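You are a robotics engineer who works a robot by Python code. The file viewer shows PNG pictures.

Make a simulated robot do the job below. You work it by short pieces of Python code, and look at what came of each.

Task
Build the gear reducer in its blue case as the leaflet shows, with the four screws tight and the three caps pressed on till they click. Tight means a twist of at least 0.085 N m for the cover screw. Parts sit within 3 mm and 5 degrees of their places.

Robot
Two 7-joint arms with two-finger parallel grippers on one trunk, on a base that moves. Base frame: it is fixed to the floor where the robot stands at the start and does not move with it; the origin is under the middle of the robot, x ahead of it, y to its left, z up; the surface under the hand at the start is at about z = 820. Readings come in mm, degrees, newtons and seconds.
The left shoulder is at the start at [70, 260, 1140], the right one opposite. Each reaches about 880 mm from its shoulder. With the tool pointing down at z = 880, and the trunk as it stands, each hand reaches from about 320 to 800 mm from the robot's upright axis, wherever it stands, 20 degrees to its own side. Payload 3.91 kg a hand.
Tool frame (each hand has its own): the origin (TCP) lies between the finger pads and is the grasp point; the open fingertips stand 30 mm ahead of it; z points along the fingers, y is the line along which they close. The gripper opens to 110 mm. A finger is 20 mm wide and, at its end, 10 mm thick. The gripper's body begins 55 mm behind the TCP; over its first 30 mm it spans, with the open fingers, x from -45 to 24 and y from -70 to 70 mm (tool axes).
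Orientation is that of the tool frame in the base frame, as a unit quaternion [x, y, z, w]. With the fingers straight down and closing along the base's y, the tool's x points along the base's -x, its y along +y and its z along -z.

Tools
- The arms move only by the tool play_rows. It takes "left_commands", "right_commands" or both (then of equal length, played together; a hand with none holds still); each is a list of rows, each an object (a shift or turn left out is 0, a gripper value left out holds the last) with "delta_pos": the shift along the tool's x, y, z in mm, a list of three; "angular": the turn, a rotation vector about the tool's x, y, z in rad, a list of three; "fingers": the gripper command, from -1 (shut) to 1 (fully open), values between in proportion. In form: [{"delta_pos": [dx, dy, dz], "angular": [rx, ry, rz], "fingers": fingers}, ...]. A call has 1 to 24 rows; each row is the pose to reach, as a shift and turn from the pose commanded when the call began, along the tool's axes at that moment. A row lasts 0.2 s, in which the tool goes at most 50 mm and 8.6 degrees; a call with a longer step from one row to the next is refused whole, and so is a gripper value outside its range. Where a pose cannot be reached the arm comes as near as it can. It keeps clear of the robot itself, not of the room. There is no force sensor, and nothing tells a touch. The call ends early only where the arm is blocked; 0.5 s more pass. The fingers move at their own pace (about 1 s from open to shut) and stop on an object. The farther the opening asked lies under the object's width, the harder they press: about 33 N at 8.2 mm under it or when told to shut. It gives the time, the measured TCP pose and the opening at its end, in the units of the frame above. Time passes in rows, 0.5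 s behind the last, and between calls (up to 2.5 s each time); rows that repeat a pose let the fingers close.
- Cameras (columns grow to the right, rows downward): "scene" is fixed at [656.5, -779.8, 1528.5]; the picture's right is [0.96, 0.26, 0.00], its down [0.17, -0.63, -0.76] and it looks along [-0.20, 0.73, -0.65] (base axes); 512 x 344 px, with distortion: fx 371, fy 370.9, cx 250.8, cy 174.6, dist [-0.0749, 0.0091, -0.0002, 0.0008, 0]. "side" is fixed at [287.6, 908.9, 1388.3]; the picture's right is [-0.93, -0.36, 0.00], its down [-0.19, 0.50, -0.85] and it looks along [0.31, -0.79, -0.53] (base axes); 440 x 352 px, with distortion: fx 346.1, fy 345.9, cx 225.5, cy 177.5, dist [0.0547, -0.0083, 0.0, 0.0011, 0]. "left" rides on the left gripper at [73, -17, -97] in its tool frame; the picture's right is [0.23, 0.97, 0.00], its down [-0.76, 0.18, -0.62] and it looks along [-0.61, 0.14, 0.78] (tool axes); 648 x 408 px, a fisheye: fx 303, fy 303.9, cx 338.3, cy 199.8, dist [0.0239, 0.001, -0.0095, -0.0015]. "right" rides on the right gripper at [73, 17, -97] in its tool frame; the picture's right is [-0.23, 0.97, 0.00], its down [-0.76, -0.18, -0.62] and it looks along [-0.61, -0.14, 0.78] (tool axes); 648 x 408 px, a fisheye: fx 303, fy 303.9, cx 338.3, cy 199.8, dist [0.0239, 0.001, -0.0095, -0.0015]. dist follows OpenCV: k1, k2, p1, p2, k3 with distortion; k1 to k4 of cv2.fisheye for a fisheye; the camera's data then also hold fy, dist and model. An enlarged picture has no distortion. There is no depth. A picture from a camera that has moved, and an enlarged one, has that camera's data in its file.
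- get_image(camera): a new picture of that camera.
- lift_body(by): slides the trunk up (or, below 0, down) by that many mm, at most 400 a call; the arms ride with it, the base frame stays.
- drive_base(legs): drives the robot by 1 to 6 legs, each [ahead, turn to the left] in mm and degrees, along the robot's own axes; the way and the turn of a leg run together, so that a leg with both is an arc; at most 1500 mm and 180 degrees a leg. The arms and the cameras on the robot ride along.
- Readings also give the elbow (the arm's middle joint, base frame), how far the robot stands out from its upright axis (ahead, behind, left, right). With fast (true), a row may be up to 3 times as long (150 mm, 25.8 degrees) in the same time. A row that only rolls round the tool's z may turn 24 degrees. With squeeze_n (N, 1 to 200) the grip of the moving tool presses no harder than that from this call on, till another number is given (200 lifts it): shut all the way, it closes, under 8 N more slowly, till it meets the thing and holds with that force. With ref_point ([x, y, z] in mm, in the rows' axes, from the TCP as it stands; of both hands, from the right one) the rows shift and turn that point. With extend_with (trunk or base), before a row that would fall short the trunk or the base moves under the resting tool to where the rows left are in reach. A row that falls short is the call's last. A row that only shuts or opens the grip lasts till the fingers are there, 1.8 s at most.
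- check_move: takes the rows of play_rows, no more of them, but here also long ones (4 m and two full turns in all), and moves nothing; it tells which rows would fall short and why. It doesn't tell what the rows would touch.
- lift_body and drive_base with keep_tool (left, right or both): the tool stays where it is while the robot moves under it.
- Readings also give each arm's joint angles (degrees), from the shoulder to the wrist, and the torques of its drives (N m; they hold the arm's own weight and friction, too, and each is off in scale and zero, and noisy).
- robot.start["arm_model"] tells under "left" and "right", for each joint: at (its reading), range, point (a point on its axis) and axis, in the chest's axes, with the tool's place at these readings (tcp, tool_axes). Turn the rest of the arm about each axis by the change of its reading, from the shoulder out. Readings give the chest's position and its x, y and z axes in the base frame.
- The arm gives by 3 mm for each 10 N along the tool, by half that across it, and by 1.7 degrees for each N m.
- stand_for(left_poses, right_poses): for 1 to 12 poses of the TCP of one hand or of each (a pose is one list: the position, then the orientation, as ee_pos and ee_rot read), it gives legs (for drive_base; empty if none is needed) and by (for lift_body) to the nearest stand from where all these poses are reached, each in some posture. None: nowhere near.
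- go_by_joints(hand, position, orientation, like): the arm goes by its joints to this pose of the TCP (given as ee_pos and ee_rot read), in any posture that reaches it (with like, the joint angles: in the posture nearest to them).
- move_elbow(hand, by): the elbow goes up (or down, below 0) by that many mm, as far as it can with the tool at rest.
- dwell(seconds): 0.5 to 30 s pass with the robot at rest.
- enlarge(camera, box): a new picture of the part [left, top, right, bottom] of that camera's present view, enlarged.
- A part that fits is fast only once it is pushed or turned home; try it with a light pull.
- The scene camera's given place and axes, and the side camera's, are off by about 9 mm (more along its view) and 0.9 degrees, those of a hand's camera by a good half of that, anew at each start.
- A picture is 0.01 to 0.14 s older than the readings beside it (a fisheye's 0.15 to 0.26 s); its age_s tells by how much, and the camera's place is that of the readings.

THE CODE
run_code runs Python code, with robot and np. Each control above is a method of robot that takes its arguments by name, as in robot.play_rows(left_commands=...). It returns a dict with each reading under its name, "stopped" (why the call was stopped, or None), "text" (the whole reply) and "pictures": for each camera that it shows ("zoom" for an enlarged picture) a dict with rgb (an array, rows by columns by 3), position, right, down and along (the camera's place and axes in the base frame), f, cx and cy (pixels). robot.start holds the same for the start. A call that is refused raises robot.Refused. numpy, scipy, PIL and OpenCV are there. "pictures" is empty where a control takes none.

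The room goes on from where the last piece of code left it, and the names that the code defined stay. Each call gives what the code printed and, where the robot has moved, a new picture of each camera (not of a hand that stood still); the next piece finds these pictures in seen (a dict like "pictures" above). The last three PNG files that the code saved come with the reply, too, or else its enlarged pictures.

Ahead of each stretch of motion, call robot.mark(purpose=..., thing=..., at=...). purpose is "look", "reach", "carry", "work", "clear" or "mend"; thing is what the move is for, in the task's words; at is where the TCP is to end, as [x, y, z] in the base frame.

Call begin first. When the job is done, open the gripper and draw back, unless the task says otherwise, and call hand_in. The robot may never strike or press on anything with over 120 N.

Request:
begin()

```text
The code runs in /workdir/runs/start0.
time_s: 0.0
left_ee_pos: [367.4, 121.8, 1140.6]
left_ee_rot: [0.0, 1.0, 0.0, 0.0]
left_opening: 109.8
left_joint angles: [131.9, 21.3, -85.3, 122.6, -83.6, 43.4, -164.5]
left_joint torques: [13.57, -0.04, 6.04, -4.8, -0.03, -0.03, 0.01]
left_elbow: [338.5, 371.4, 1386.8]
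right_ee_pos: [548.1, -302.7, 1099.8]
right_ee_rot: [0.001, 1.0, 0.001, 0.0]
right_opening: 110.0
right_joint angles: [131.9, 29.9, -121.6, 88.5, -83.6, 35.6, 140.4]
right_joint torques: [21.61, -2.63, 7.1, -3.8, -0.26, 0.23, -0.26]
right_elbow: [334.1, -427.7, 1357.5]
trunk travel left (down, up): [-650.0, 290.0]
robot x, y, heading: [-2.1, -3.0, 0.0]
stands out: [601.0, 284.0, 431.0, 509.0]
chest position: [0.7, -0.6, 1139.9]
chest axes: [[1.0, 0.0, -0.0002], [0.0, 1.0, 0.0001], [0.0002, -0.0001, 1.0]]
at 0 s; pictures: scene, right, left, side
```

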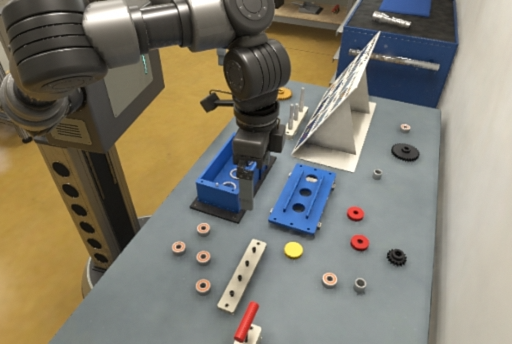

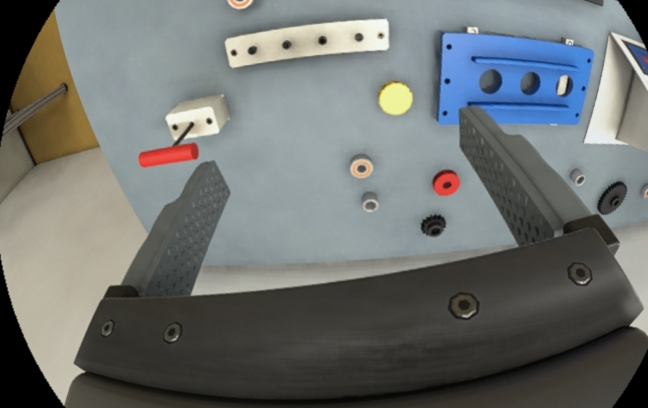

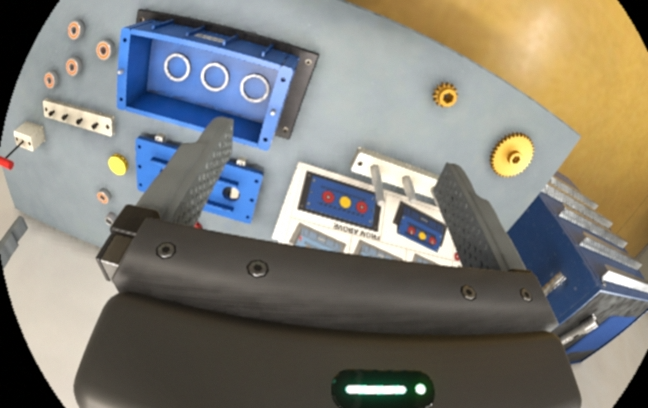

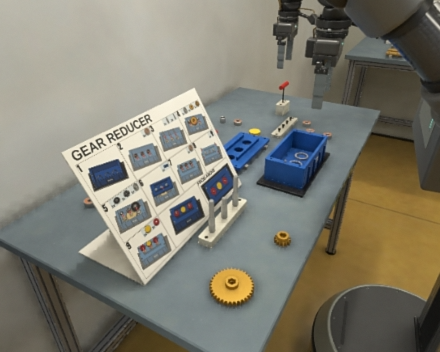

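```python
from PIL import Image
import json
print(robot.start.keys())
print(robot.start['text'])
print(json.dumps(robot.start['arm_model'],default=str))
for k,p in robot.start['pictures'].items():
    print(k,{a:b for a,b in p.items() if a!='rgb'})
def sv(r,name):
    p=r['pictures']; k=list(p.keys())[0]
    Image.fromarray(p[k]['rgb']).save(name); 
    return p[k]
z1=sv(robot.enlarge(camera='side',box=[55,80,245,290]),'z1.png')
z2=sv(robot.enlarge(camera='side',box=[70,100,160,220]),'z2.png')
z3=sv(robot.enlarge(camera='side',box=[140,90,230,200]),'z3.png')
print({a:b for a,b in z1.items() if a!='rgb'}, z1['rgb'].shape)
```

```text
dict_keys(['stopped', 'text', 'time_s', 'left_ee_pos', 'left_ee_rot', 'left_opening', 'left_joint angles', 'left_joint torques', 'left_elbow', 'right_ee_pos', 'right_ee_rot', 'right_opening', 'right_joint angles', 'right_joint torques', 'right_elbow', 'trunk travel left (down, up)', 'robot x, y, heading', 'stands out', 'chest position', 'chest axes', 'pictures', 'arm_model'])
time_s: 0.0
left_ee_pos: [367.4, 121.8, 1140.6]
left_ee_rot: [0.0, 1.0, 0.0, 0.0]
left_opening: 109.8
left_joint angles: [131.9, 21.3, -85.3, 122.6, -83.6, 43.4, -164.5]
left_joint torques: [13.57, -0.04, 6.04, -4.8, -0.03, -0.03, 0.01]
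left_elbow: [338.5, 371.4, 1386.8]
right_ee_pos: [548.1, -302.7, 1099.8]
right_ee_rot: [0.001, 1.0, 0.001, 0.0]
right_opening: 110.0
right_joint angles: [131.9, 29.9, -121.6, 88.5, -83.6, 35.6, 140.4]
right_joint torques: [21.61, -2.63, 7.1, -3.8, -0.26, 0.23, -0.26]
right_elbow: [334.1, -427.7, 1357.5]
trunk travel left (down, up): [-650.0, 290.0]
robot x, y, heading: [-2.1, -3.0, 0.0]
stands out: [601.0, 284.0, 431.0, 509.0]
chest position: [0.7, -0.6, 1139.9]
chest axes: [[1.0, 0.0, -0.0002], [0.0, 1.0, 0.0001], [0.0002, -0.0001, 1.0]]
{"left": {"at": [131.95, 21.33, -85.33, 122.61, -83.65, 43.44, -164.46], "range": [[-66.0, 170.0], [-23.0, 147.0], [-147.0, 147.0], [2.0, 144.0], [-84.0, 84.0], [-115.0, 115.0], [-172.0, 172.0]], "point": [[69.8, 187.9, 0.1], [69.8, 260.2, 0.1], [148.4, 301.5, 70.8], [338.6, 369.1, 245.1], [315.7, 136.1, 247.8], [367.1, 121.8, 191.5], [367.1, 121.8, 136.5]], "axis": [[0.0, -1.0, 0.0001], [-0.6686, 0.0, 0.7437], [-0.6927, -0.3638, -0.6227], [0.6884, -0.0759, -0.7214], [-0.6994, 0.194, -0.6879], [0.2672, 0.9637, 0.0001], [-0.0004, 0.0, 1.0]], "slides": [false, false, false, false, false, false, false], "tcp": [367.2, 121.8, 1.5], "tool_axes": [[-1.0, -0.0008, -0.0004], [-0.0008, 1.0, 0.0], [0.0004, 0.0, -1.0]]}, "right": {"at": [131.95, 29.94, -121.6, 88.46, -83.65, 35.59, 140.38], "range": [[-66.0, 170.0], [-23.0, 147.0], [-147.0, 147.0], [2.0, 144.0], [-84.0, 84.0], [-115.0, 115.0], [-172.0, 172.0]], "point": [[69.8, -187.7, 0.1], [69.8, -260.1, 0.1], [143.0, -316.7, 65.9], [334.3, -426.0, 216.1], [512.3, -274.0, 213.3], [547.1, -302.7, 150.2], [547.1, -302.7, 95.2]], "axis": [[0.0, -1.0, 0.0001], [0.6686, 0.0, -0.7436], [0.6444, -0.499, 0.5794], [-0.3751, 0.4541, 0.8082], [0.6263, -0.5186, 0.582], [0.6377, 0.7703, 0.0001], [0.0002, 0.0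, -1.0]], "slides": [false, false, false, false, false, false, false], "tcp": [547.1, -302.7, -39.8], "tool_axes": [[-1.0, 0.0001, -0.0002], [0.0001, 1.0, 0.0], [0.0002, 0.0, -1.0]]}}
scene {'position': array([ 656.5, -779.8, 1528.5]), 'right': array([0.965 , 0.2621, 0.    ]), 'down': array([ 0.1714, -0.6312, -0.7565]), 'along': array([-0.1983,  0.73  , -0.654 ]), 'f': 371.0, 'cx': 250.8, 'cy': 174.6, 'fy': 370.9, 'dist': array([-0.0749,  0.0091, -0.0002,  0.0008,  0.    ]), 'model': 'radial', 'age_s': 0.091}
right {'position': array([ 474.8, -285.5, 1197.5]), 'right': array([0.227 , 0.9739, 0.001 ]), 'down': array([ 0.7614, -0.1782,  0.6233]), 'along': array([ 0.6072, -0.1407, -0.782 ]), 'f': 303.0, 'cx': 338.3, 'cy': 199.8, 'fy': 303.9, 'dist': array([ 0.0239,  0.001 , -0.0095, -0.0015]), 'model': 'fisheye', 'age_s': 0.223}
left {'position': array([ 295. ,  104. , 1239.9]), 'right': array([-2.277e-01,  9.737e-01, -6.000e-04]), 'down': array([0.7609, 0.1784, 0.6239]), 'along': array([ 0.6076,  0.1417, -0.7815]), 'f': 303.0, 'cx': 338.3, 'cy': 199.8, 'fy': 303.9, 'dist': array([ 0.0239,  0.001 , -0.0095, -0.0015]), 'model': 'fisheye', 'age_s': 0.199}
side {'position': array([ 287.6,  908.9, 1388.3]), 'right': array([-0.9314, -0.364 ,  0.    ]), 'down': array([-0.1944,  0.4975, -0.8454]), 'along': array([ 0.3077, -0.7874, -0.5342]), 'f': 346.1, 'cx': 225.5, 'cy': 177.5, 'fy': 345.9, 'dist': array([ 0.0547, -0.0083,  0.    ,  0.0011,  0.    ]), 'model': 'radial', 'age_s': 0.043}
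{'position': array([ 287.6,  908.9, 1388.3]), 'right': array([-0.9314, -0.364 ,  0.    ]), 'down': array([-0.1944,  0.4975, -0.8454]), 'along': array([ 0.3077, -0.7874, -0.5342]), 'f': 580.8, 'cx': 345.0, 'cy': 162.8, 'age_s': 0.043} (351, 440, 3)
at 0 s; pictures: z1.png, z2.png, z3.png
```

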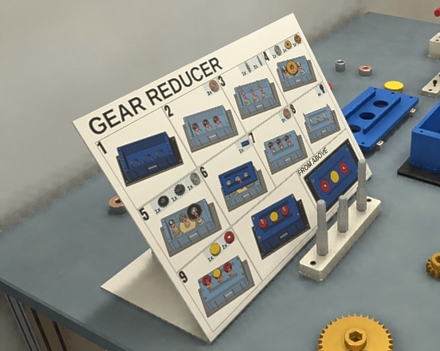

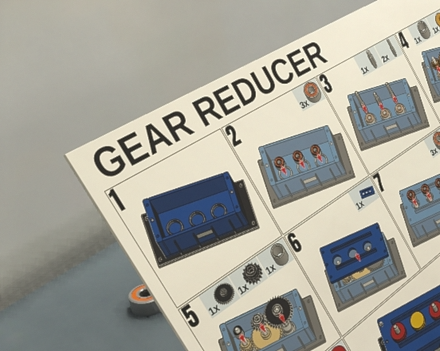

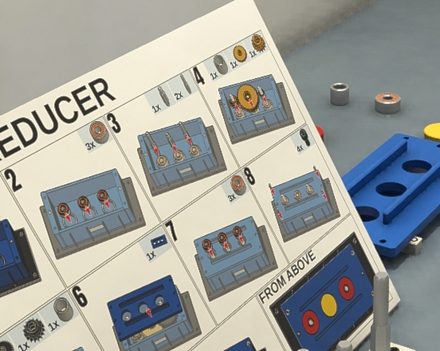

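```python
import cv2
def proj(p,X):
    X=np.atleast_2d(np.array(X,float))-np.array(p['position'])
    x=X@np.array(p['right']); y=X@np.array(p['down']); z=X@np.array(p['along'])
    f=p['f']; fy=p.get('fy',f); m=p.get('model',None)
    if m=='fisheye':
        r=np.hypot(x,y); th=np.arctan2(r,z); k=p['dist']
        td=th*(1+k[0]*th**2+k[1]*th**4+k[2]*th**6+k[3]*th**8)
        s=td/np.maximum(r,1e-9)
        return np.c_[f*x*s+p['cx'],fy*y*s+p['cy']]
    a=x/z;b=y/z
    if m=='radial':
        k1,k2,p1,p2,k3=p['dist']; r2=a*a+b*b; g=1+k1*r2+k2*r2**2+k3*r2**3
        a,b=a*g+2*p1*a*b+p2*(r2+2*a*a), b*g+p1*(r2+2*b*b)+2*p2*a*b
    return np.c_[f*a+p['cx'],fy*b+p['cy']]
def ray(p,uv):
    uv=np.atleast_2d(np.array(uv,float))
    f=p['f']; fy=p.get('fy',f); m=p.get('model',None)
    a=(uv[:,0]-p['cx'])/f; b=(uv[:,1]-p['cy'])/fy
    if m=='fisheye':
        td=np.hypot(a,b); th=td.copy(); k=p['dist']
        for i in range(30):
            th=td/(1+k[0]*th**2+k[1]*th**4+k[2]*th**6+k[3]*th**8)
        s=np.sin(th)/np.maximum(td,1e-9)
        d=np.c_[a*s,b*s,np.cos(th)]
    else:
        if m=='radial':
            k1,k2,p1,p2,k3=p['dist']; a0,b0=a.copy(),b.copy()
            for i in range(30):
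                r2=a*a+b*b; g=1+k1*r2+k2*r2**2+k3*r2**3
                a,b=(a0-2*p1*a*b-p2*(r2+2*a*a))/g,(b0-p1*(r2+2*b*b)-2*p2*a*b)/g
        d=np.c_[a,b,np.ones_like(a)]; d/=np.linalg.norm(d,axis=1)[:,None]
    R=np.array([p['right'],p['down'],p['along']])
    return d@R
def onz(p,uv,z):
    d=ray(p,uv); o=np.array(p['position']); t=(z-o[2])/d[:,2]
    return o+d*t[:,None]
def tri(obs):
    A=np.zeros((3,3));b=np.zeros(3)
    for p,uv in obs:
        d=ray(p,uv)[0]; M=np.eye(3)-np.outer(d,d); A+=M; b+=M@np.array(p['position'])
    X=np.linalg.solve(A,b)
    res=[np.linalg.norm(np.cross(X-np.array(p['position']),ray(p,uv)[0])) for p,uv in obs]
    return X,np.round(res,2)
def zoom(cam,box,name=None):
    r=robot.enlarge(camera=cam,box=[int(round(v)) for v in box]); p=r['pictures']; p=p[list(p.keys())[0]]
    if name: Image.fromarray(p['rgb']).save(name)
    return p
def mosaic(tiles,P):  # P: HxWx3 world points
    H,W=P.shape[:2]; acc=np.zeros((H,W,3)); w=np.zeros((H,W))
    for t in tiles:
        uv=proj(t,P.reshape(-1,3)).reshape(H,W,2).astype(np.float32)
        h,ww=t['rgb'].shape[:2]
        front=((P-np.array(t['position']))@np.array(t['along']))>0
        wt=np.clip(np.minimum(np.minimum(uv[...,0],ww-1-uv[...,0]),np.minimum(uv[...,1],h-1-uv[...,1])),0,20)*front
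        im=cv2.remap(t['rgb'],uv[...,0],uv[...,1],cv2.INTER_CUBIC)
        acc+=im*wt[...,None]; w+=wt
    return (acc/np.maximum(w,1e-6)[...,None]).clip(0,255).astype(np.uint8)
S=robot.start['pictures']
tiles=[]
for x in range(55,240,60):
    for y in range(80,290,48):
        tiles.append(zoom('side',[x,y,x+73,y+58]))
# leaflet corners in z1
c=[(73,120),(295,12),(380,200),(211,343)]
print(ray(z1,c))
BL=onz(z1,[(211,343)],820)[0]
print(BL)
# homography rectification by rays
D=ray(z1,[(73,120),(295,12),(383,197),(211,343)])
A=np.c_[D[0],-D[1],D[2]]; s=np.linalg.solve(A,D[3])
k=np.linalg.norm(BL-z1['position'])
C=[z1['position']+D[i]*k*(s[i] if i<3 else 1) for i in range(4)]
print(np.round(C), np.linalg.norm(C[1]-C[0]),np.linalg.norm(C[3]-C[0]))
def leaf(u0,u1,v0,v1,W,H):
    u,v=np.meshgrid(np.linspace(u0,u1,W),np.linspace(v0,v1,H))
    return C[0]+u[...,None]*(C[1]-C[0])+v[...,None]*(C[3]-C[0])
Image.fromarray(mosaic(tiles,leaf(-.02,1.02,-.02,1.05,1400,1150))).save('leaf.png')
```

```text
[[ 0.68512526 -0.59058599 -0.42640938]
 [ 0.42282333 -0.85386664 -0.30354713]
 [ 0.23820167 -0.77448151 -0.58608554]
 [ 0.43116814 -0.51211795 -0.74289965]]
[617.43304376 517.14233445 820.        ]
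[[ 765.  497. 1091.]
 [ 649.  178. 1129.]
 [ 501.  198.  858.]
 [ 617.  517.  820.]] 341.31793299685086 309.3643424443317
at 0 s; pictures: leaf.png
```

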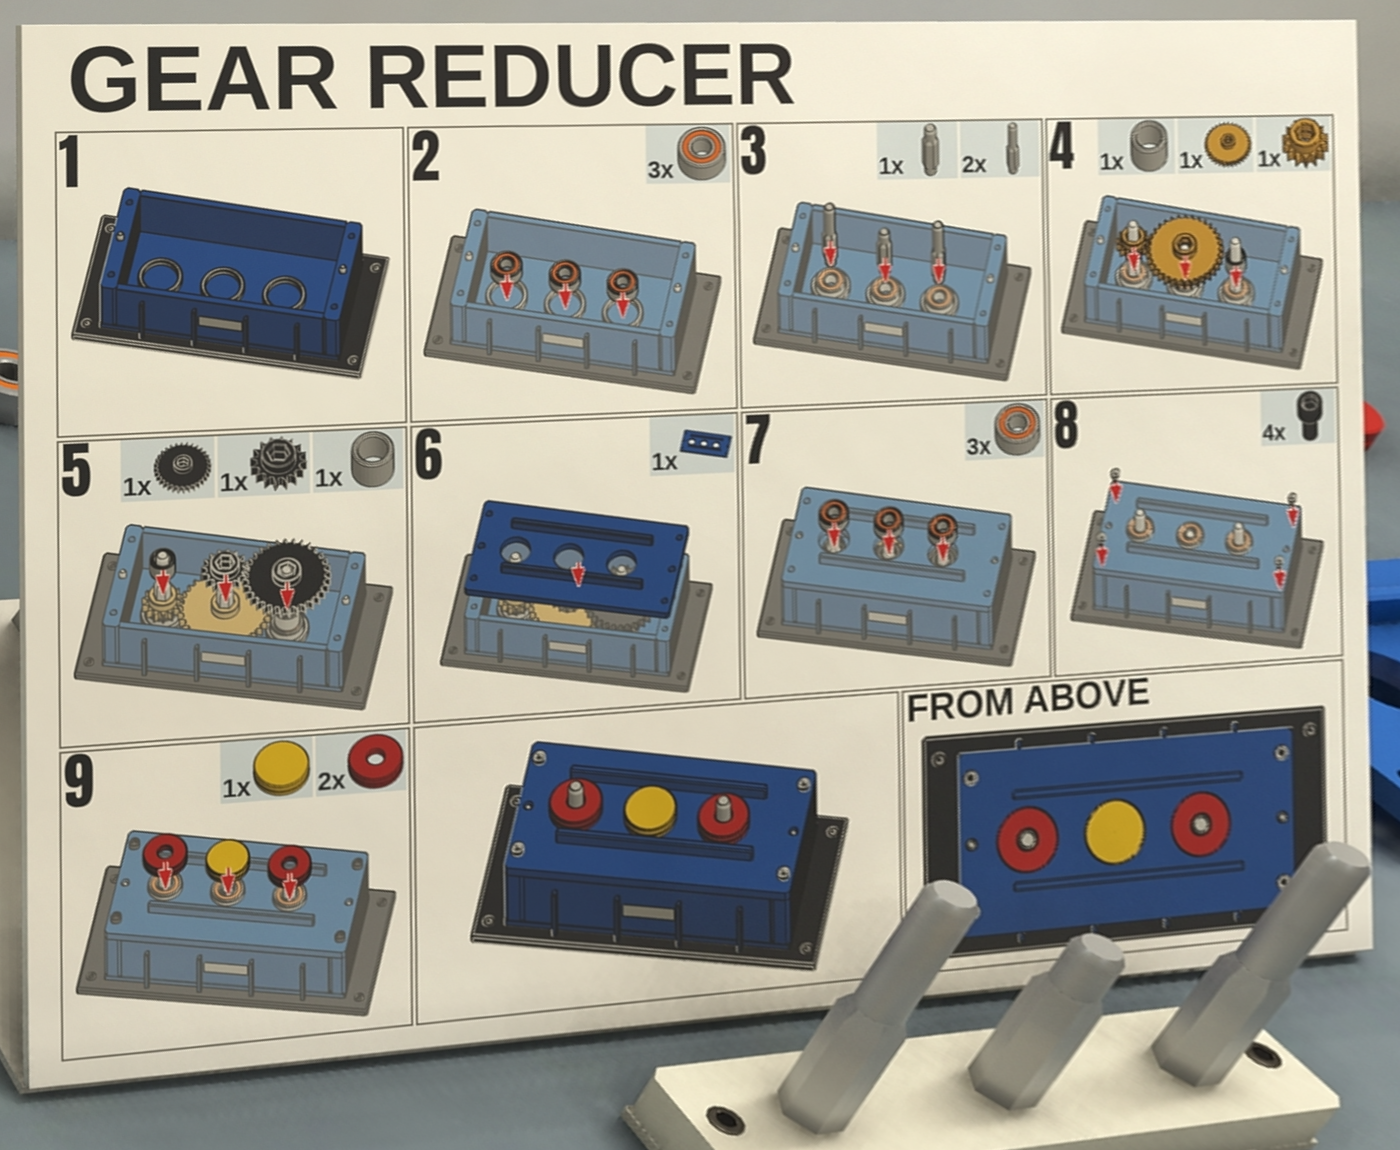

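```python
Image.fromarray(mosaic(tiles,leaf(.52,1.02,.07,.38,1500,800))).save('leaf34.png')
Image.fromarray(mosaic(tiles,leaf(.0,.56,.36,.68,1500,750))).save('leaf56.png')
def tile_all(cam,box,tw,th):
    T=[]
    Wm,Hm={'scene':(512,344),'side':(440,352),'left':(648,408),'right':(648,408)}[cam]
    for x in range(box[0],box[2],int(tw*0.8)):
        for y in range(box[1],box[3],int(th*0.8)):
            x0=min(x,Wm-tw);y0=min(y,Hm-th)
            T.append(zoom(cam,[x0,y0,x0+tw,y0+th]))
    return T
Tsc=tile_all('scene',[150,70,440,340],85,57)
def plane(x0,x1,y0,y1,z,s):
    # image: up=+x, left=+y
    Y,X=np.meshgrid(np.arange(y1,y0,-1/s),np.arange(x1,x0,-1/s))
    return np.dstack([X,Y,np.full_like(X,z)])
def grid(im,x0,x1,y0,y1,s,st=50):
    im=im.copy()
    for x in np.arange(np.ceil(x0/st)*st,x1,st):
        v=int((x1-x)*s); cv2.line(im,(0,v),(12,v),(255,255,0),1); cv2.putText(im,'%d'%x,(14,v+4),0,0.45,(255,255,0),1)
    for y in np.arange(np.ceil(y0/st)*st,y1,st):
        u=int((y1-y)*s); cv2.line(im,(u,0),(u,12),(255,255,0),1); cv2.putText(im,'%d'%y,(u-14,26),0,0.45,(255,255,0),1)
    return im
Image.fromarray(grid(mosaic(Tsc,plane(250,900,-550,600,820,1.4)),250,900,-550,600,1.4)).save('top_sc.png')
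```

```text
at 0 s; pictures: leaf34.png, leaf56.png, top_sc.png
```

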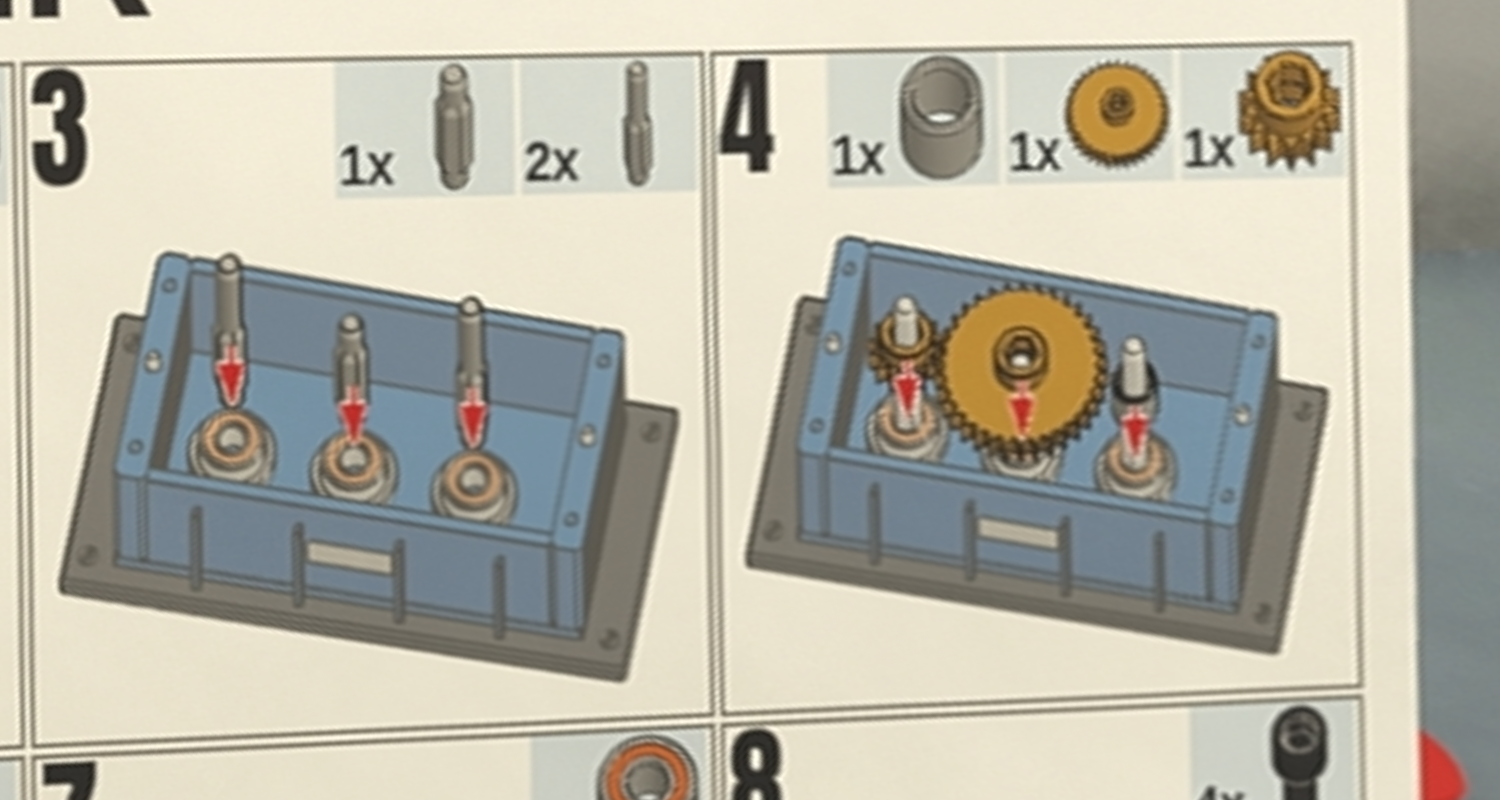

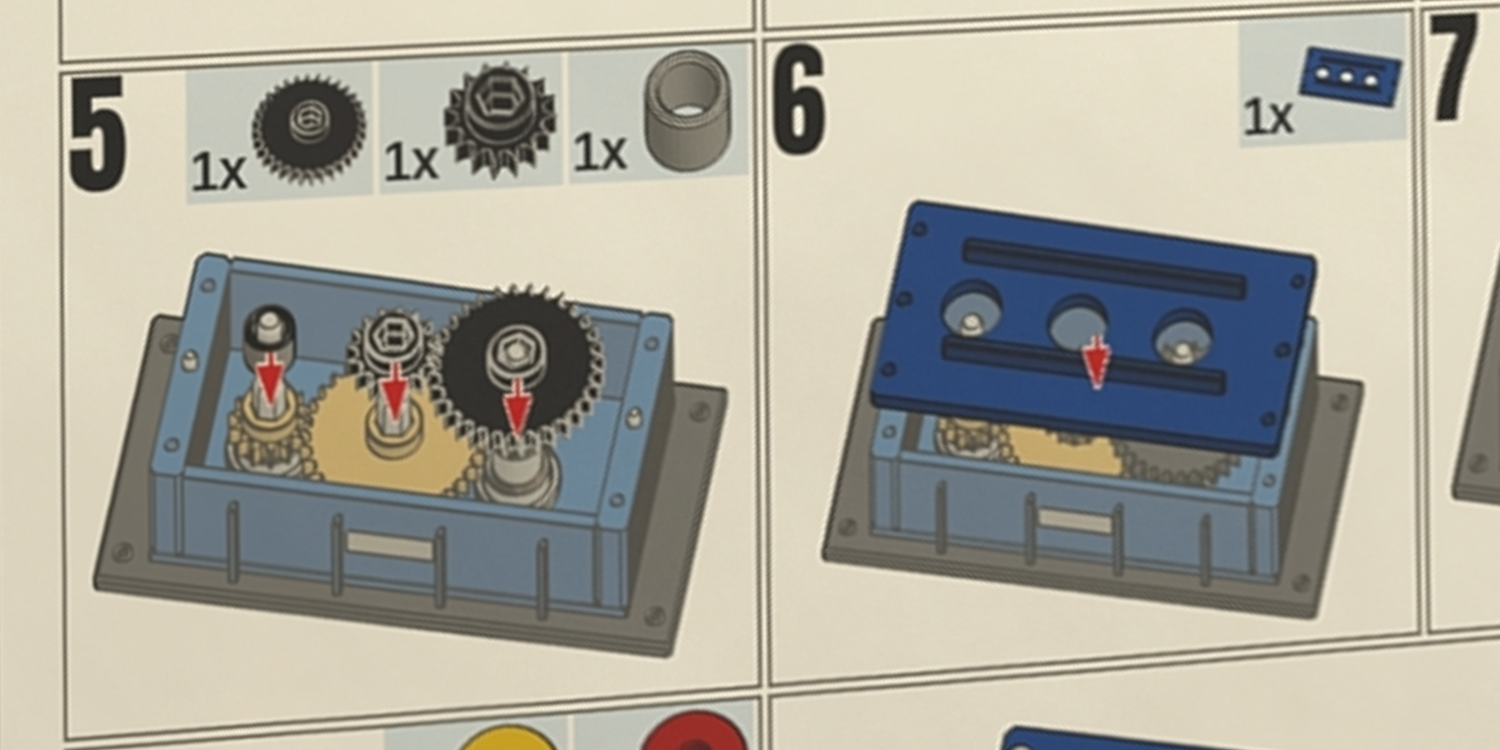

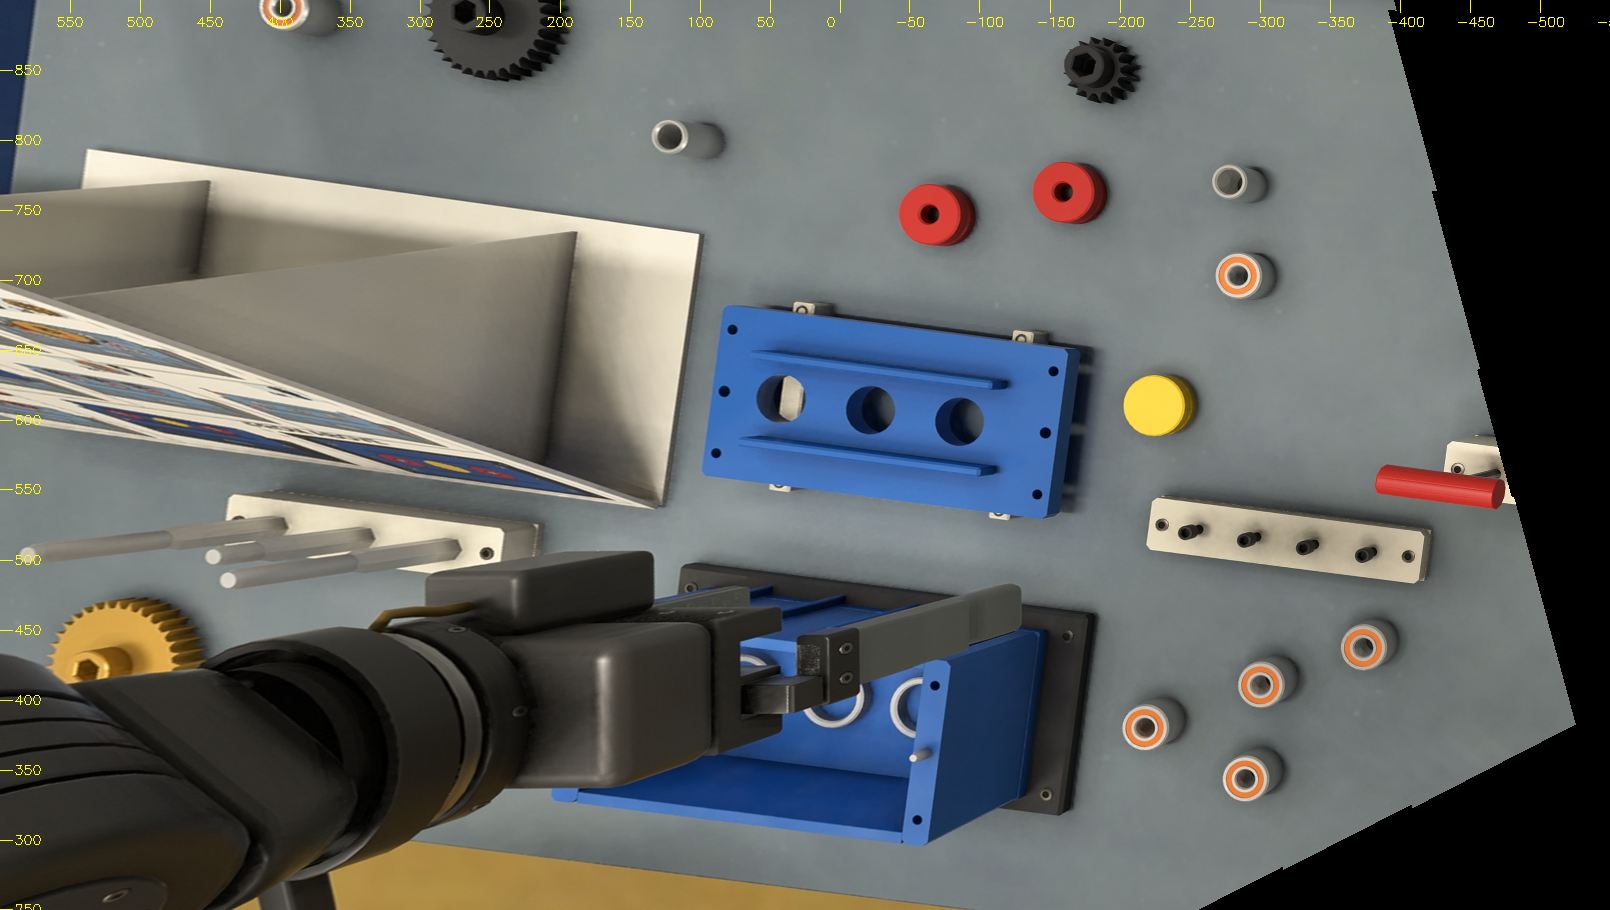

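```python
Tl=tile_all('left',[20,0,560,250],108,68)
Tr=tile_all('right',[100,0,648,260],108,68)
Tsd=tile_all('side',[190,70,350,320],73,58)
print(len(Tl),len(Tr),{a:b for a,b in Tl[0].items() if a!='rgb'},Tl[0]['rgb'].shape)
Image.fromarray(grid(mosaic(Tl,plane(250,950,-550,600,820,1.4)),250,950,-550,600,1.4)).save('top_l.png')
Image.fromarray(grid(mosaic(Tr,plane(250,950,-650,500,820,1.4)),250,950,-650,500,1.4)).save('top_r.png')
Image.fromarray(grid(mosaic(Tsd,plane(250,950,-550,600,820,1.4)),250,950,-550,600,1.4)).save('top_sd.png')
```

```text
35 35 {'position': array([ 295. ,  104. , 1239.9]), 'right': array([-2.277e-01,  9.737e-01, -6.000e-04]), 'down': array([0.7609, 0.1784, 0.6239]), 'along': array([ 0.6076,  0.1417, -0.7815]), 'f': 407.4, 'cx': 873.6, 'cy': 873.6, 'age_s': 0.199} (648, 648, 3)
at 0 s; pictures: top_l.png, top_r.png, top_sd.png
```

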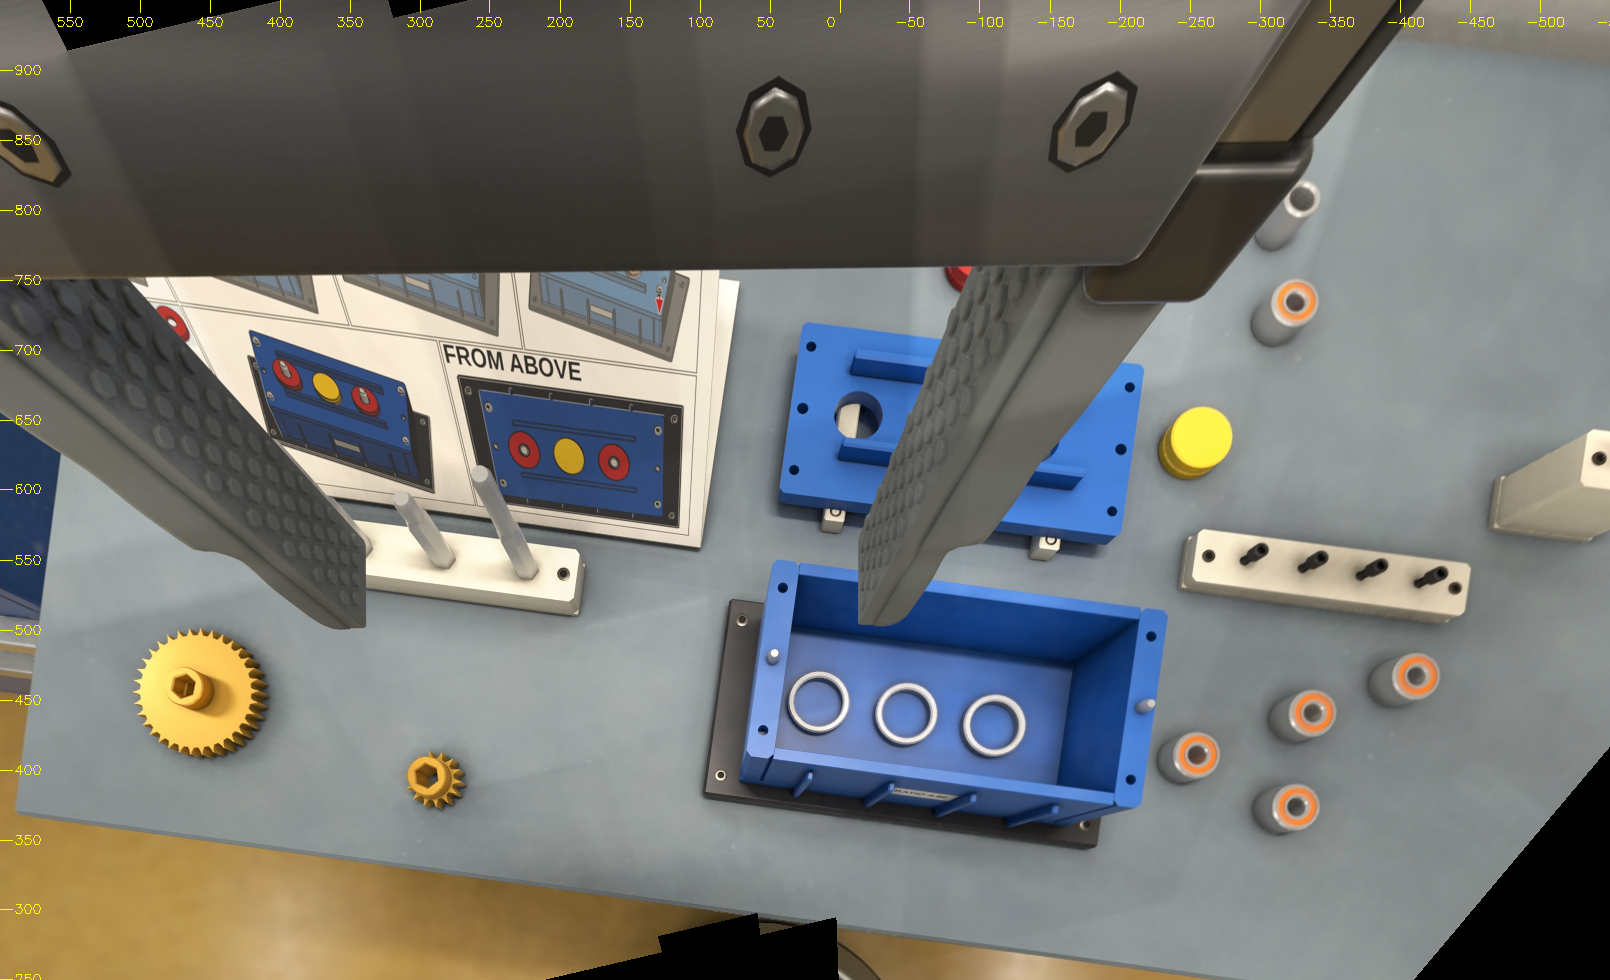

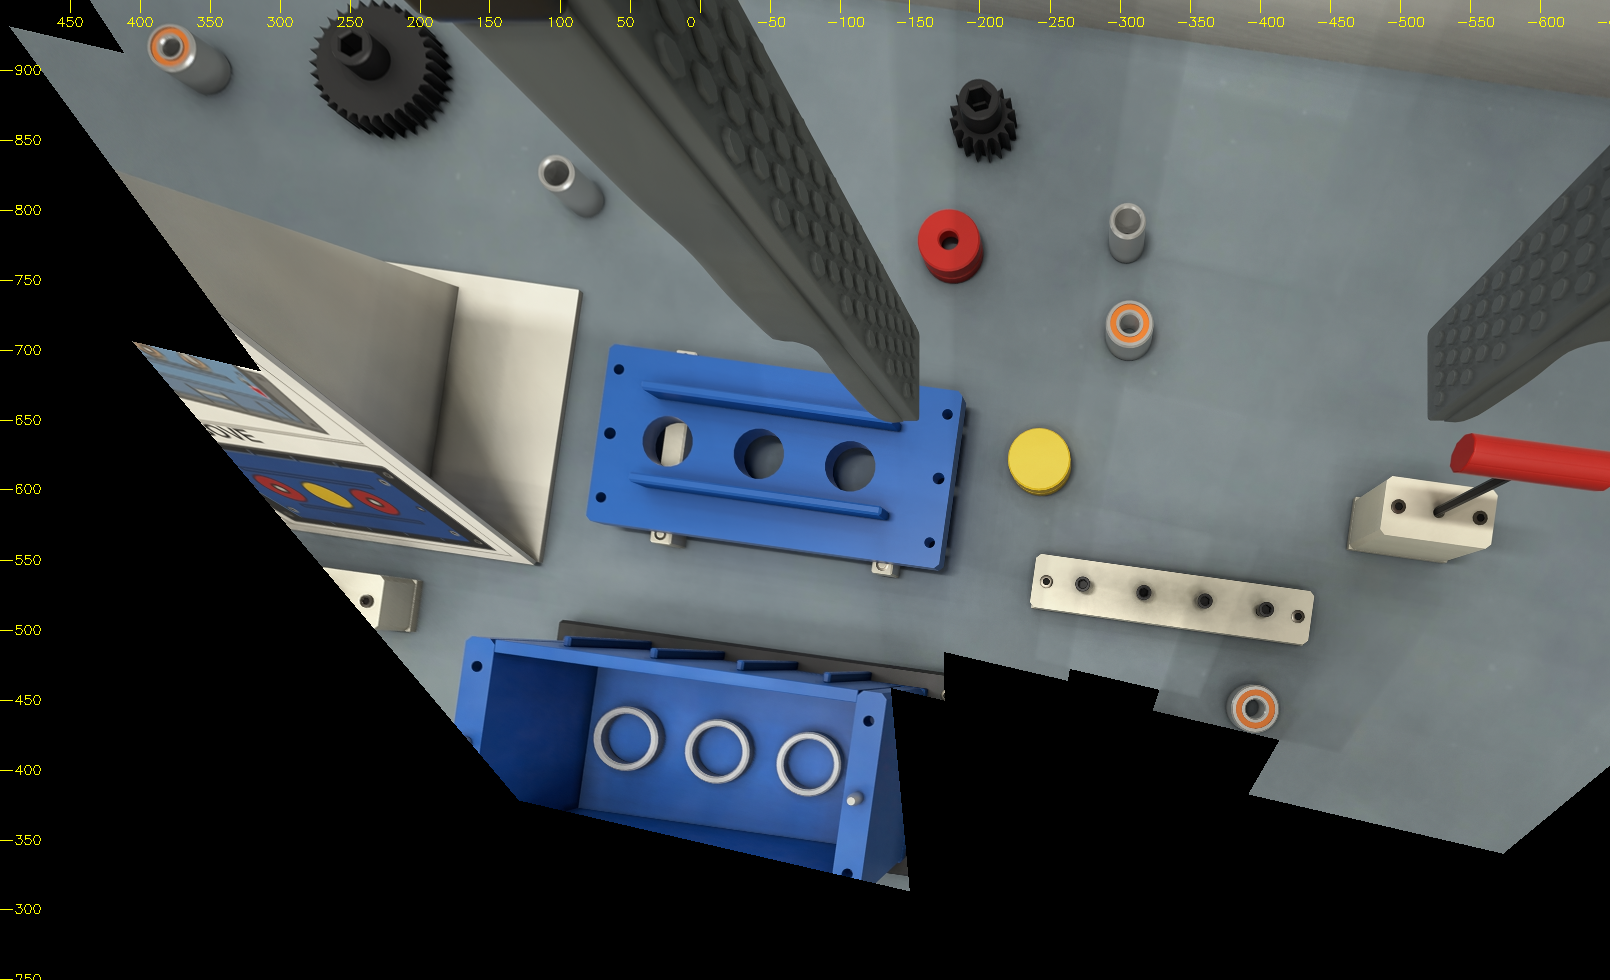

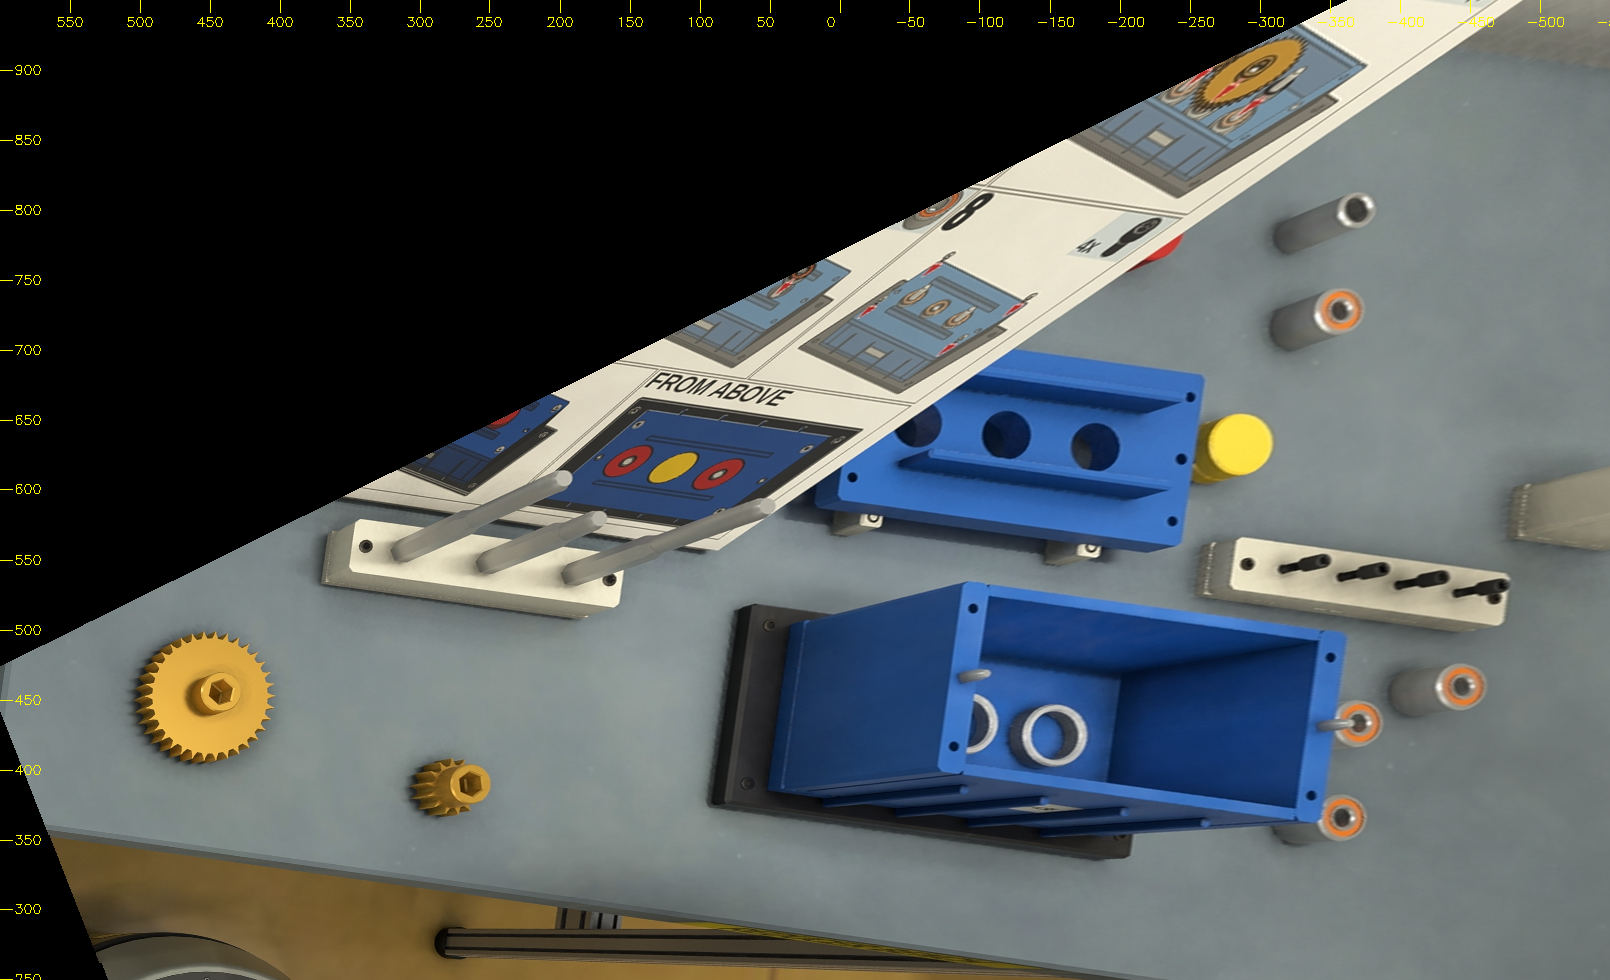

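```python
from scipy.spatial.transform import Rotation as Rot
from scipy.optimize import least_squares
F={
'bA':dict(sc=(1144,727),l=(1196,754)),
'bB':dict(sc=(1260,684),l=(1312,713),sd=(1358,722)),
'bC':dict(sc=(1363,647),l=(1416,676),r=(1255,707),sd=(1461,686)),
'bD':dict(sc=(1245,778),l=(1296,806),sd=(1342,817)),
'bE':dict(sc=(1238,275),l=(1294,301),r=(1129,322),sd=(1340,310)),
'bF':dict(sc=(281,7),r=(171,46)),
'sp1':dict(sc=(1230,182),l=(1301,198),r=(1127,219),sd=(1356,209)),
'sp2':dict(sc=(669,136),r=(556,173)),
'ycap':dict(sc=(1154,405),l=(1201,436),r=(1039,458),sd=(1240,443)),
'rcap1':dict(sc=(1063,191),r=(948,239)),
'cvFL':dict(sc=(732,329),l=(811,346),r=(619,369)),
'cvML':dict(sc=(724,391),l=(802,408),r=(610,433)),
'cvNL':dict(sc=(716,453),l=(794,470),r=(601,497),sd=(852,477)),
'cvFR':dict(sc=(1053,371),l=(1129,387),r=(947,414),sd=(1190,397)),
'cvMR':dict(sc=(1045,432),l=(1121,449),r=(938,478),sd=(1181,459)),
'cvNR':dict(sc=(1037,494),l=(1112,511),r=(929,542),sd=(1172,521)),
'csFL':dict(l=(783,587),r=(477,666),sd=(973,608)),
'csNL':dict(l=(763,730),sd=(954,746)),
'csFR':dict(sc=(935,685),l=(1151,636),r=(868,720),sd=(1330,657)),
'csNR':dict(sc=(917,820),l=(1130,779),r=(847,873),sd=(1311,795)),
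'srL':dict(sc=(1162,524),l=(1208,555),r=(1046,581),sd=(1247,564)),
'srR':dict(sc=(1408,556),l=(1455,588),r=(1298,616),sd=(1494,598)),
'shR':dict(sc=(486,553),l=(563,574),r=(367,601),sd=(609,580)),
'ringL':dict(l=(819,702),r=(626,738)),
'ringM':dict(l=(906,713),r=(717,751)),
'ringR':dict(l=(994,725),r=(808,763),sd=(1055,735)),
'gBig':dict(l=(184,686),sd=(220,691),sc=(88,667)),
'gSm':dict(l=(426,776),sd=(470,784)),
'kBig':dict(sc=(464,12),r=(351,46)),
'kSm':dict(sc=(1083,65),r=(978,97)),
'krL':dict(sc=(1457,468),l=(1599,458),r=(1398,506)),
'shaftR':dict(sc=(228,580),l=(480,473),sd=(767,506)),
'shaftM':dict(sc=(213,556),l=(401,498),sd=(599,518)),
'shaftL':dict(sc=(27,554),sd=(564,478)),
'plFL':dict(l=(742,620),sd=(769,625),sc=(691,588)),
'plNL':dict(l=(720,775),sd=(747,783)),
'plNR':dict(l=(1085,825),sc=(1046,794)),
}
off={'sc':(900,600),'l':(950,600),'r':(950,500),'sd':(950,600)}
cn={'sc':'scene','l':'left','r':'right','sd':'side'}
def mray(c,uv):
    P=np.array([off[c][0]-uv[1]/1.4,off[c][1]-uv[0]/1.4,820]); d=P-S[cn[c]]['position']; return d/np.linalg.norm(d)
names=list(F); cams=['sc','sd','l','r']
def trir(os_,ds):
    A=np.zeros((3,3));b=np.zeros(3)
    for o,d in zip(os_,ds):
        M=np.eye(3)-np.outer(d,d); A+=M; b+=M@o
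    return np.linalg.solve(A,b)
X0=np.array([trir([S[cn[c]]['position'] for c in F[n]],[mray(c,F[n][c]) for c in F[n]]) for n in names])
def res(v):
    cp=v[:24].reshape(4,6); X=v[24:].reshape(-1,3); r=[]
    for i,n in enumerate(names):
        for c,uv in F[n].items():
            k=cams.index(c); d=Rot.from_rotvec(cp[k,3:]).apply(mray(c,uv)); o=S[cn[c]]['position']+cp[k,:3]
            r+=list(np.cross(X[i]-o,d)/0.4)
    for k,(sp,sr) in enumerate([(5,.5),(5,.5),(3,.3),(3,.3)]):
        r+=list(cp[k,:3]/sp)+list(cp[k,3:]/np.radians(sr))
    for grp in (['bA','bB','bC','bD','bE','bF'],['cvFL','cvML','cvNL','cvFR','cvMR','cvNR'],['csFL','csNL','csFR','csNR'],['srL','srR'],['ringL','ringM','ringR']):
        z=np.array([X[names.index(g),2] for g in grp]); r+=list((z-z.mean())/0.2)
    return np.array(r)
sol=least_squares(res,np.r_[np.zeros(24),X0.ravel()],loss='soft_l1')
cp=sol.x[:24].reshape(4,6); XB=dict(zip(names,sol.x[24:].reshape(-1,3)))
print(np.round(cp[:,:3],1),np.round(np.degrees(cp[:,3:]),2),np.sqrt(np.mean(sol.fun**2)))
for n in names: print(n,np.round(XB[n],1))
zl=zoom('left',[170,100,280,200],'zl1.png'); zl2=zoom('left',[410,140,520,240],'zl2.png'); zr=zoom('right',[150,140,260,240],'zr1.png')
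```

```text
[[ 3.   5.4  1.2]
 [-1.1 -2.2 -1.6]
 [-8.1  0.6  8.8]
 [ 3.4 -1.3 -6.4]] [[-0.82  0.11 -0.46]
 [ 0.15  0.05 -0.07]
 [ 0.53  0.27 -0.18]
 [ 0.15 -0.02 -0.1 ]] 0.44134377642247946
bA [ 396.4 -238.8  838.4]
bB [ 424.8 -318.4  838.3]
bC [ 449.7 -389.3  838.3]
bD [ 360.2 -307.5  838.4]
bE [ 707.4 -305.8  838.3]
bF [894.6 336.5 838.4]
sp1 [ 771.2 -304.5  843.9]
sp2 [804.4  72.9 842.9]
ycap [ 618.3 -245.1  834.9]
rcap1 [ 766.7 -183.8  834.2]
cvFL [672.7  27.9 846.7]
cvML [630.8  33.9 846.6]
cvNL [589.   39.7 846.6]
cvFR [ 642.4 -186.6  846.7]
cvMR [ 600.8 -180.9  846.7]
cvNR [ 558.9 -174.9  846.7]
csFL [478.7  55.4 902.1]
csNL [395.   67.2 902.1]
csFR [ 448.5 -159.3  902.1]
csNR [ 364.8 -147.5  902.1]
srL [ 535.4 -249.8  835.1]
srR [ 511.3 -419.3  835.1]
shR [521.9 198.4 842.7]
ringL [431.3  23.2 847. ]
ringM [423. -36. 847.]
ringR [414.8 -95.6 847. ]
gBig [447.  462.8 842.4]
gSm [382.9 293.7 843.5]
kBig [889.2 209.  842.7]
kSm [ 851.  -206.9  844.8]
krL [ 575.7 -468.5  867.6]
shaftR [525.7 222.9 930.7]
shaftM [533.9 280.8 901.2]
shaftL [542.1 338.4 930.5]
plFL [494.5  74.3 832.4]
plNL [385.1  90.1 832.7]
plNR [ 348.5 -166.5  832.4]
at 0 s; pictures: zl1.png, zl2.png, zr1.png
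```

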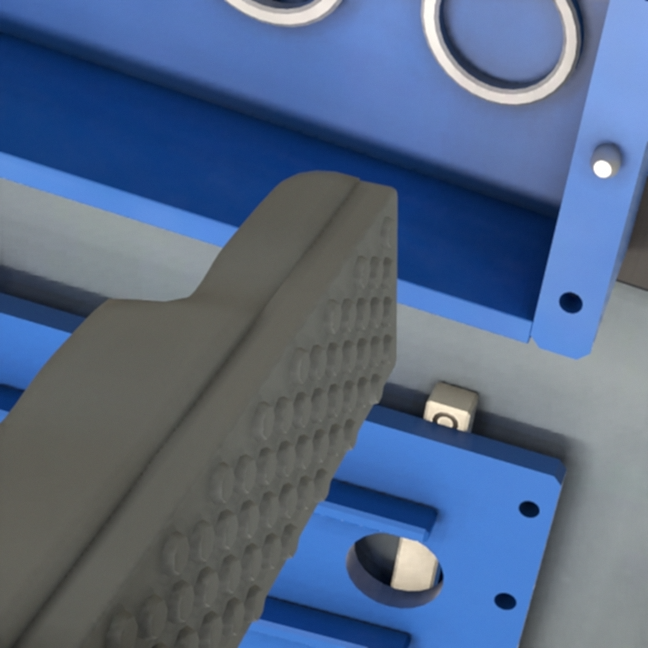

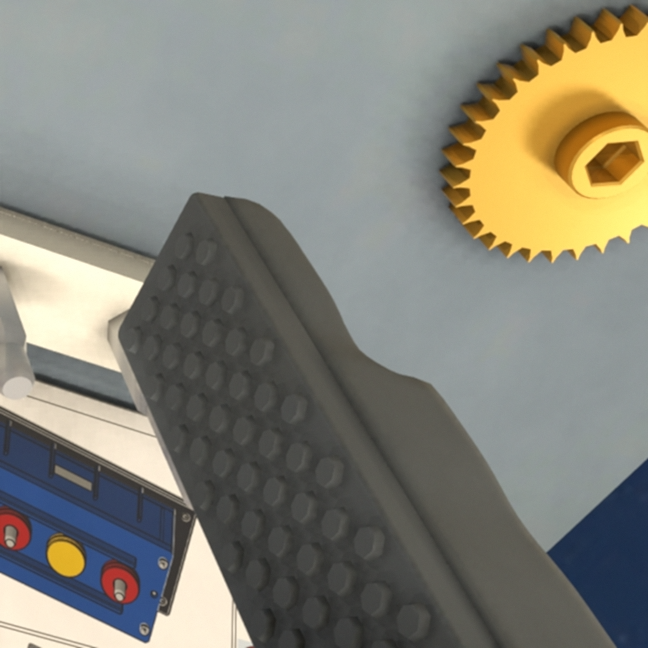

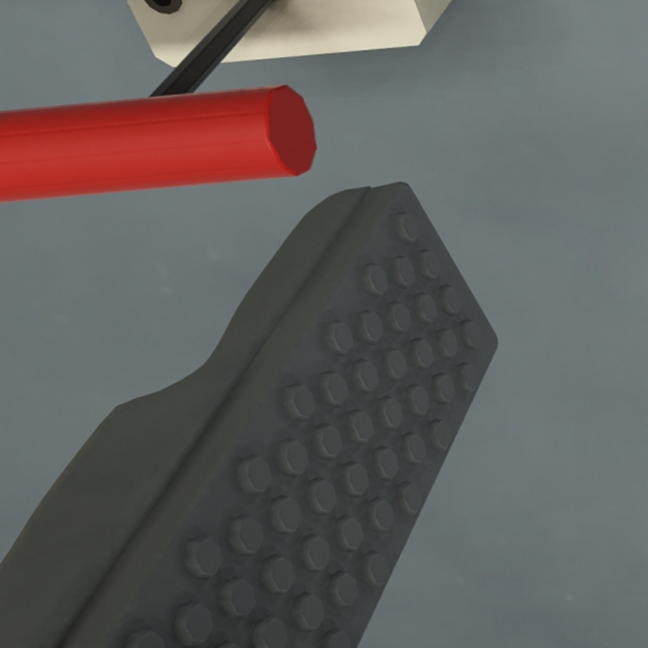

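```python
def Rm(q): return Rot.from_quat(q).as_matrix()
st=robot.start
def to_tool(p,r,h):
    R=Rm(r[h+'_ee_rot']); t=np.array(r[h+'_ee_pos']); q=dict(p)
    q['position']=R.T@(p['position']-t)
    for k in('right','down','along'): q[k]=R.T@p[k]
    return q
for h in('left','right'):
    q=to_tool(S[h],st,h); print(h,[np.round(q[k],4) for k in('position','right','down','along')])
print(st['left_ee_pos'],st['left_ee_rot'],st['right_ee_pos'],st['right_ee_rot'])
Tl2=tile_all('left',[130,90,560,270],108,68); Tr2=tile_all('right',[130,90,560,290],108,68)
ims=[]
for h,T in(('left',Tl2),('right',Tr2)):
    Tt=[to_tool(t,st,h) for t in T]
    for sgn in(-1,1):
        X,Z=np.meshgrid(np.arange(-20,20,0.1),np.arange(40,-45,-0.1))
        im=mosaic(Tt,np.dstack([X,np.full_like(X,55*sgn),Z]))
        im=np.clip((im.astype(float)-30)*2.8,0,255).astype(np.uint8)
        ims.append(im)
Image.fromarray(np.hstack(ims)).save('pads.png')
```

```text
left [array([ 72.4, -17.8, -99.3]), array([2.277e-01, 9.737e-01, 6.000e-04]), array([-0.7609,  0.1784, -0.6239]), array([-0.6076,  0.1417,  0.7815])]
right [array([ 73.3344,  17.2487, -97.6656]), array([-2.251e-01,  9.744e-01,  9.000e-04]), array([-0.7618, -0.1754, -0.6237]), array([-0.6075, -0.141 ,  0.7817])]
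[367.4, 121.8, 1140.6] [0.0, 1.0, 0.0, 0.0] [548.1, -302.7, 1099.8] [0.001, 1.0, 0.001, 0.0]
at 0 s; pictures: pads.png
```

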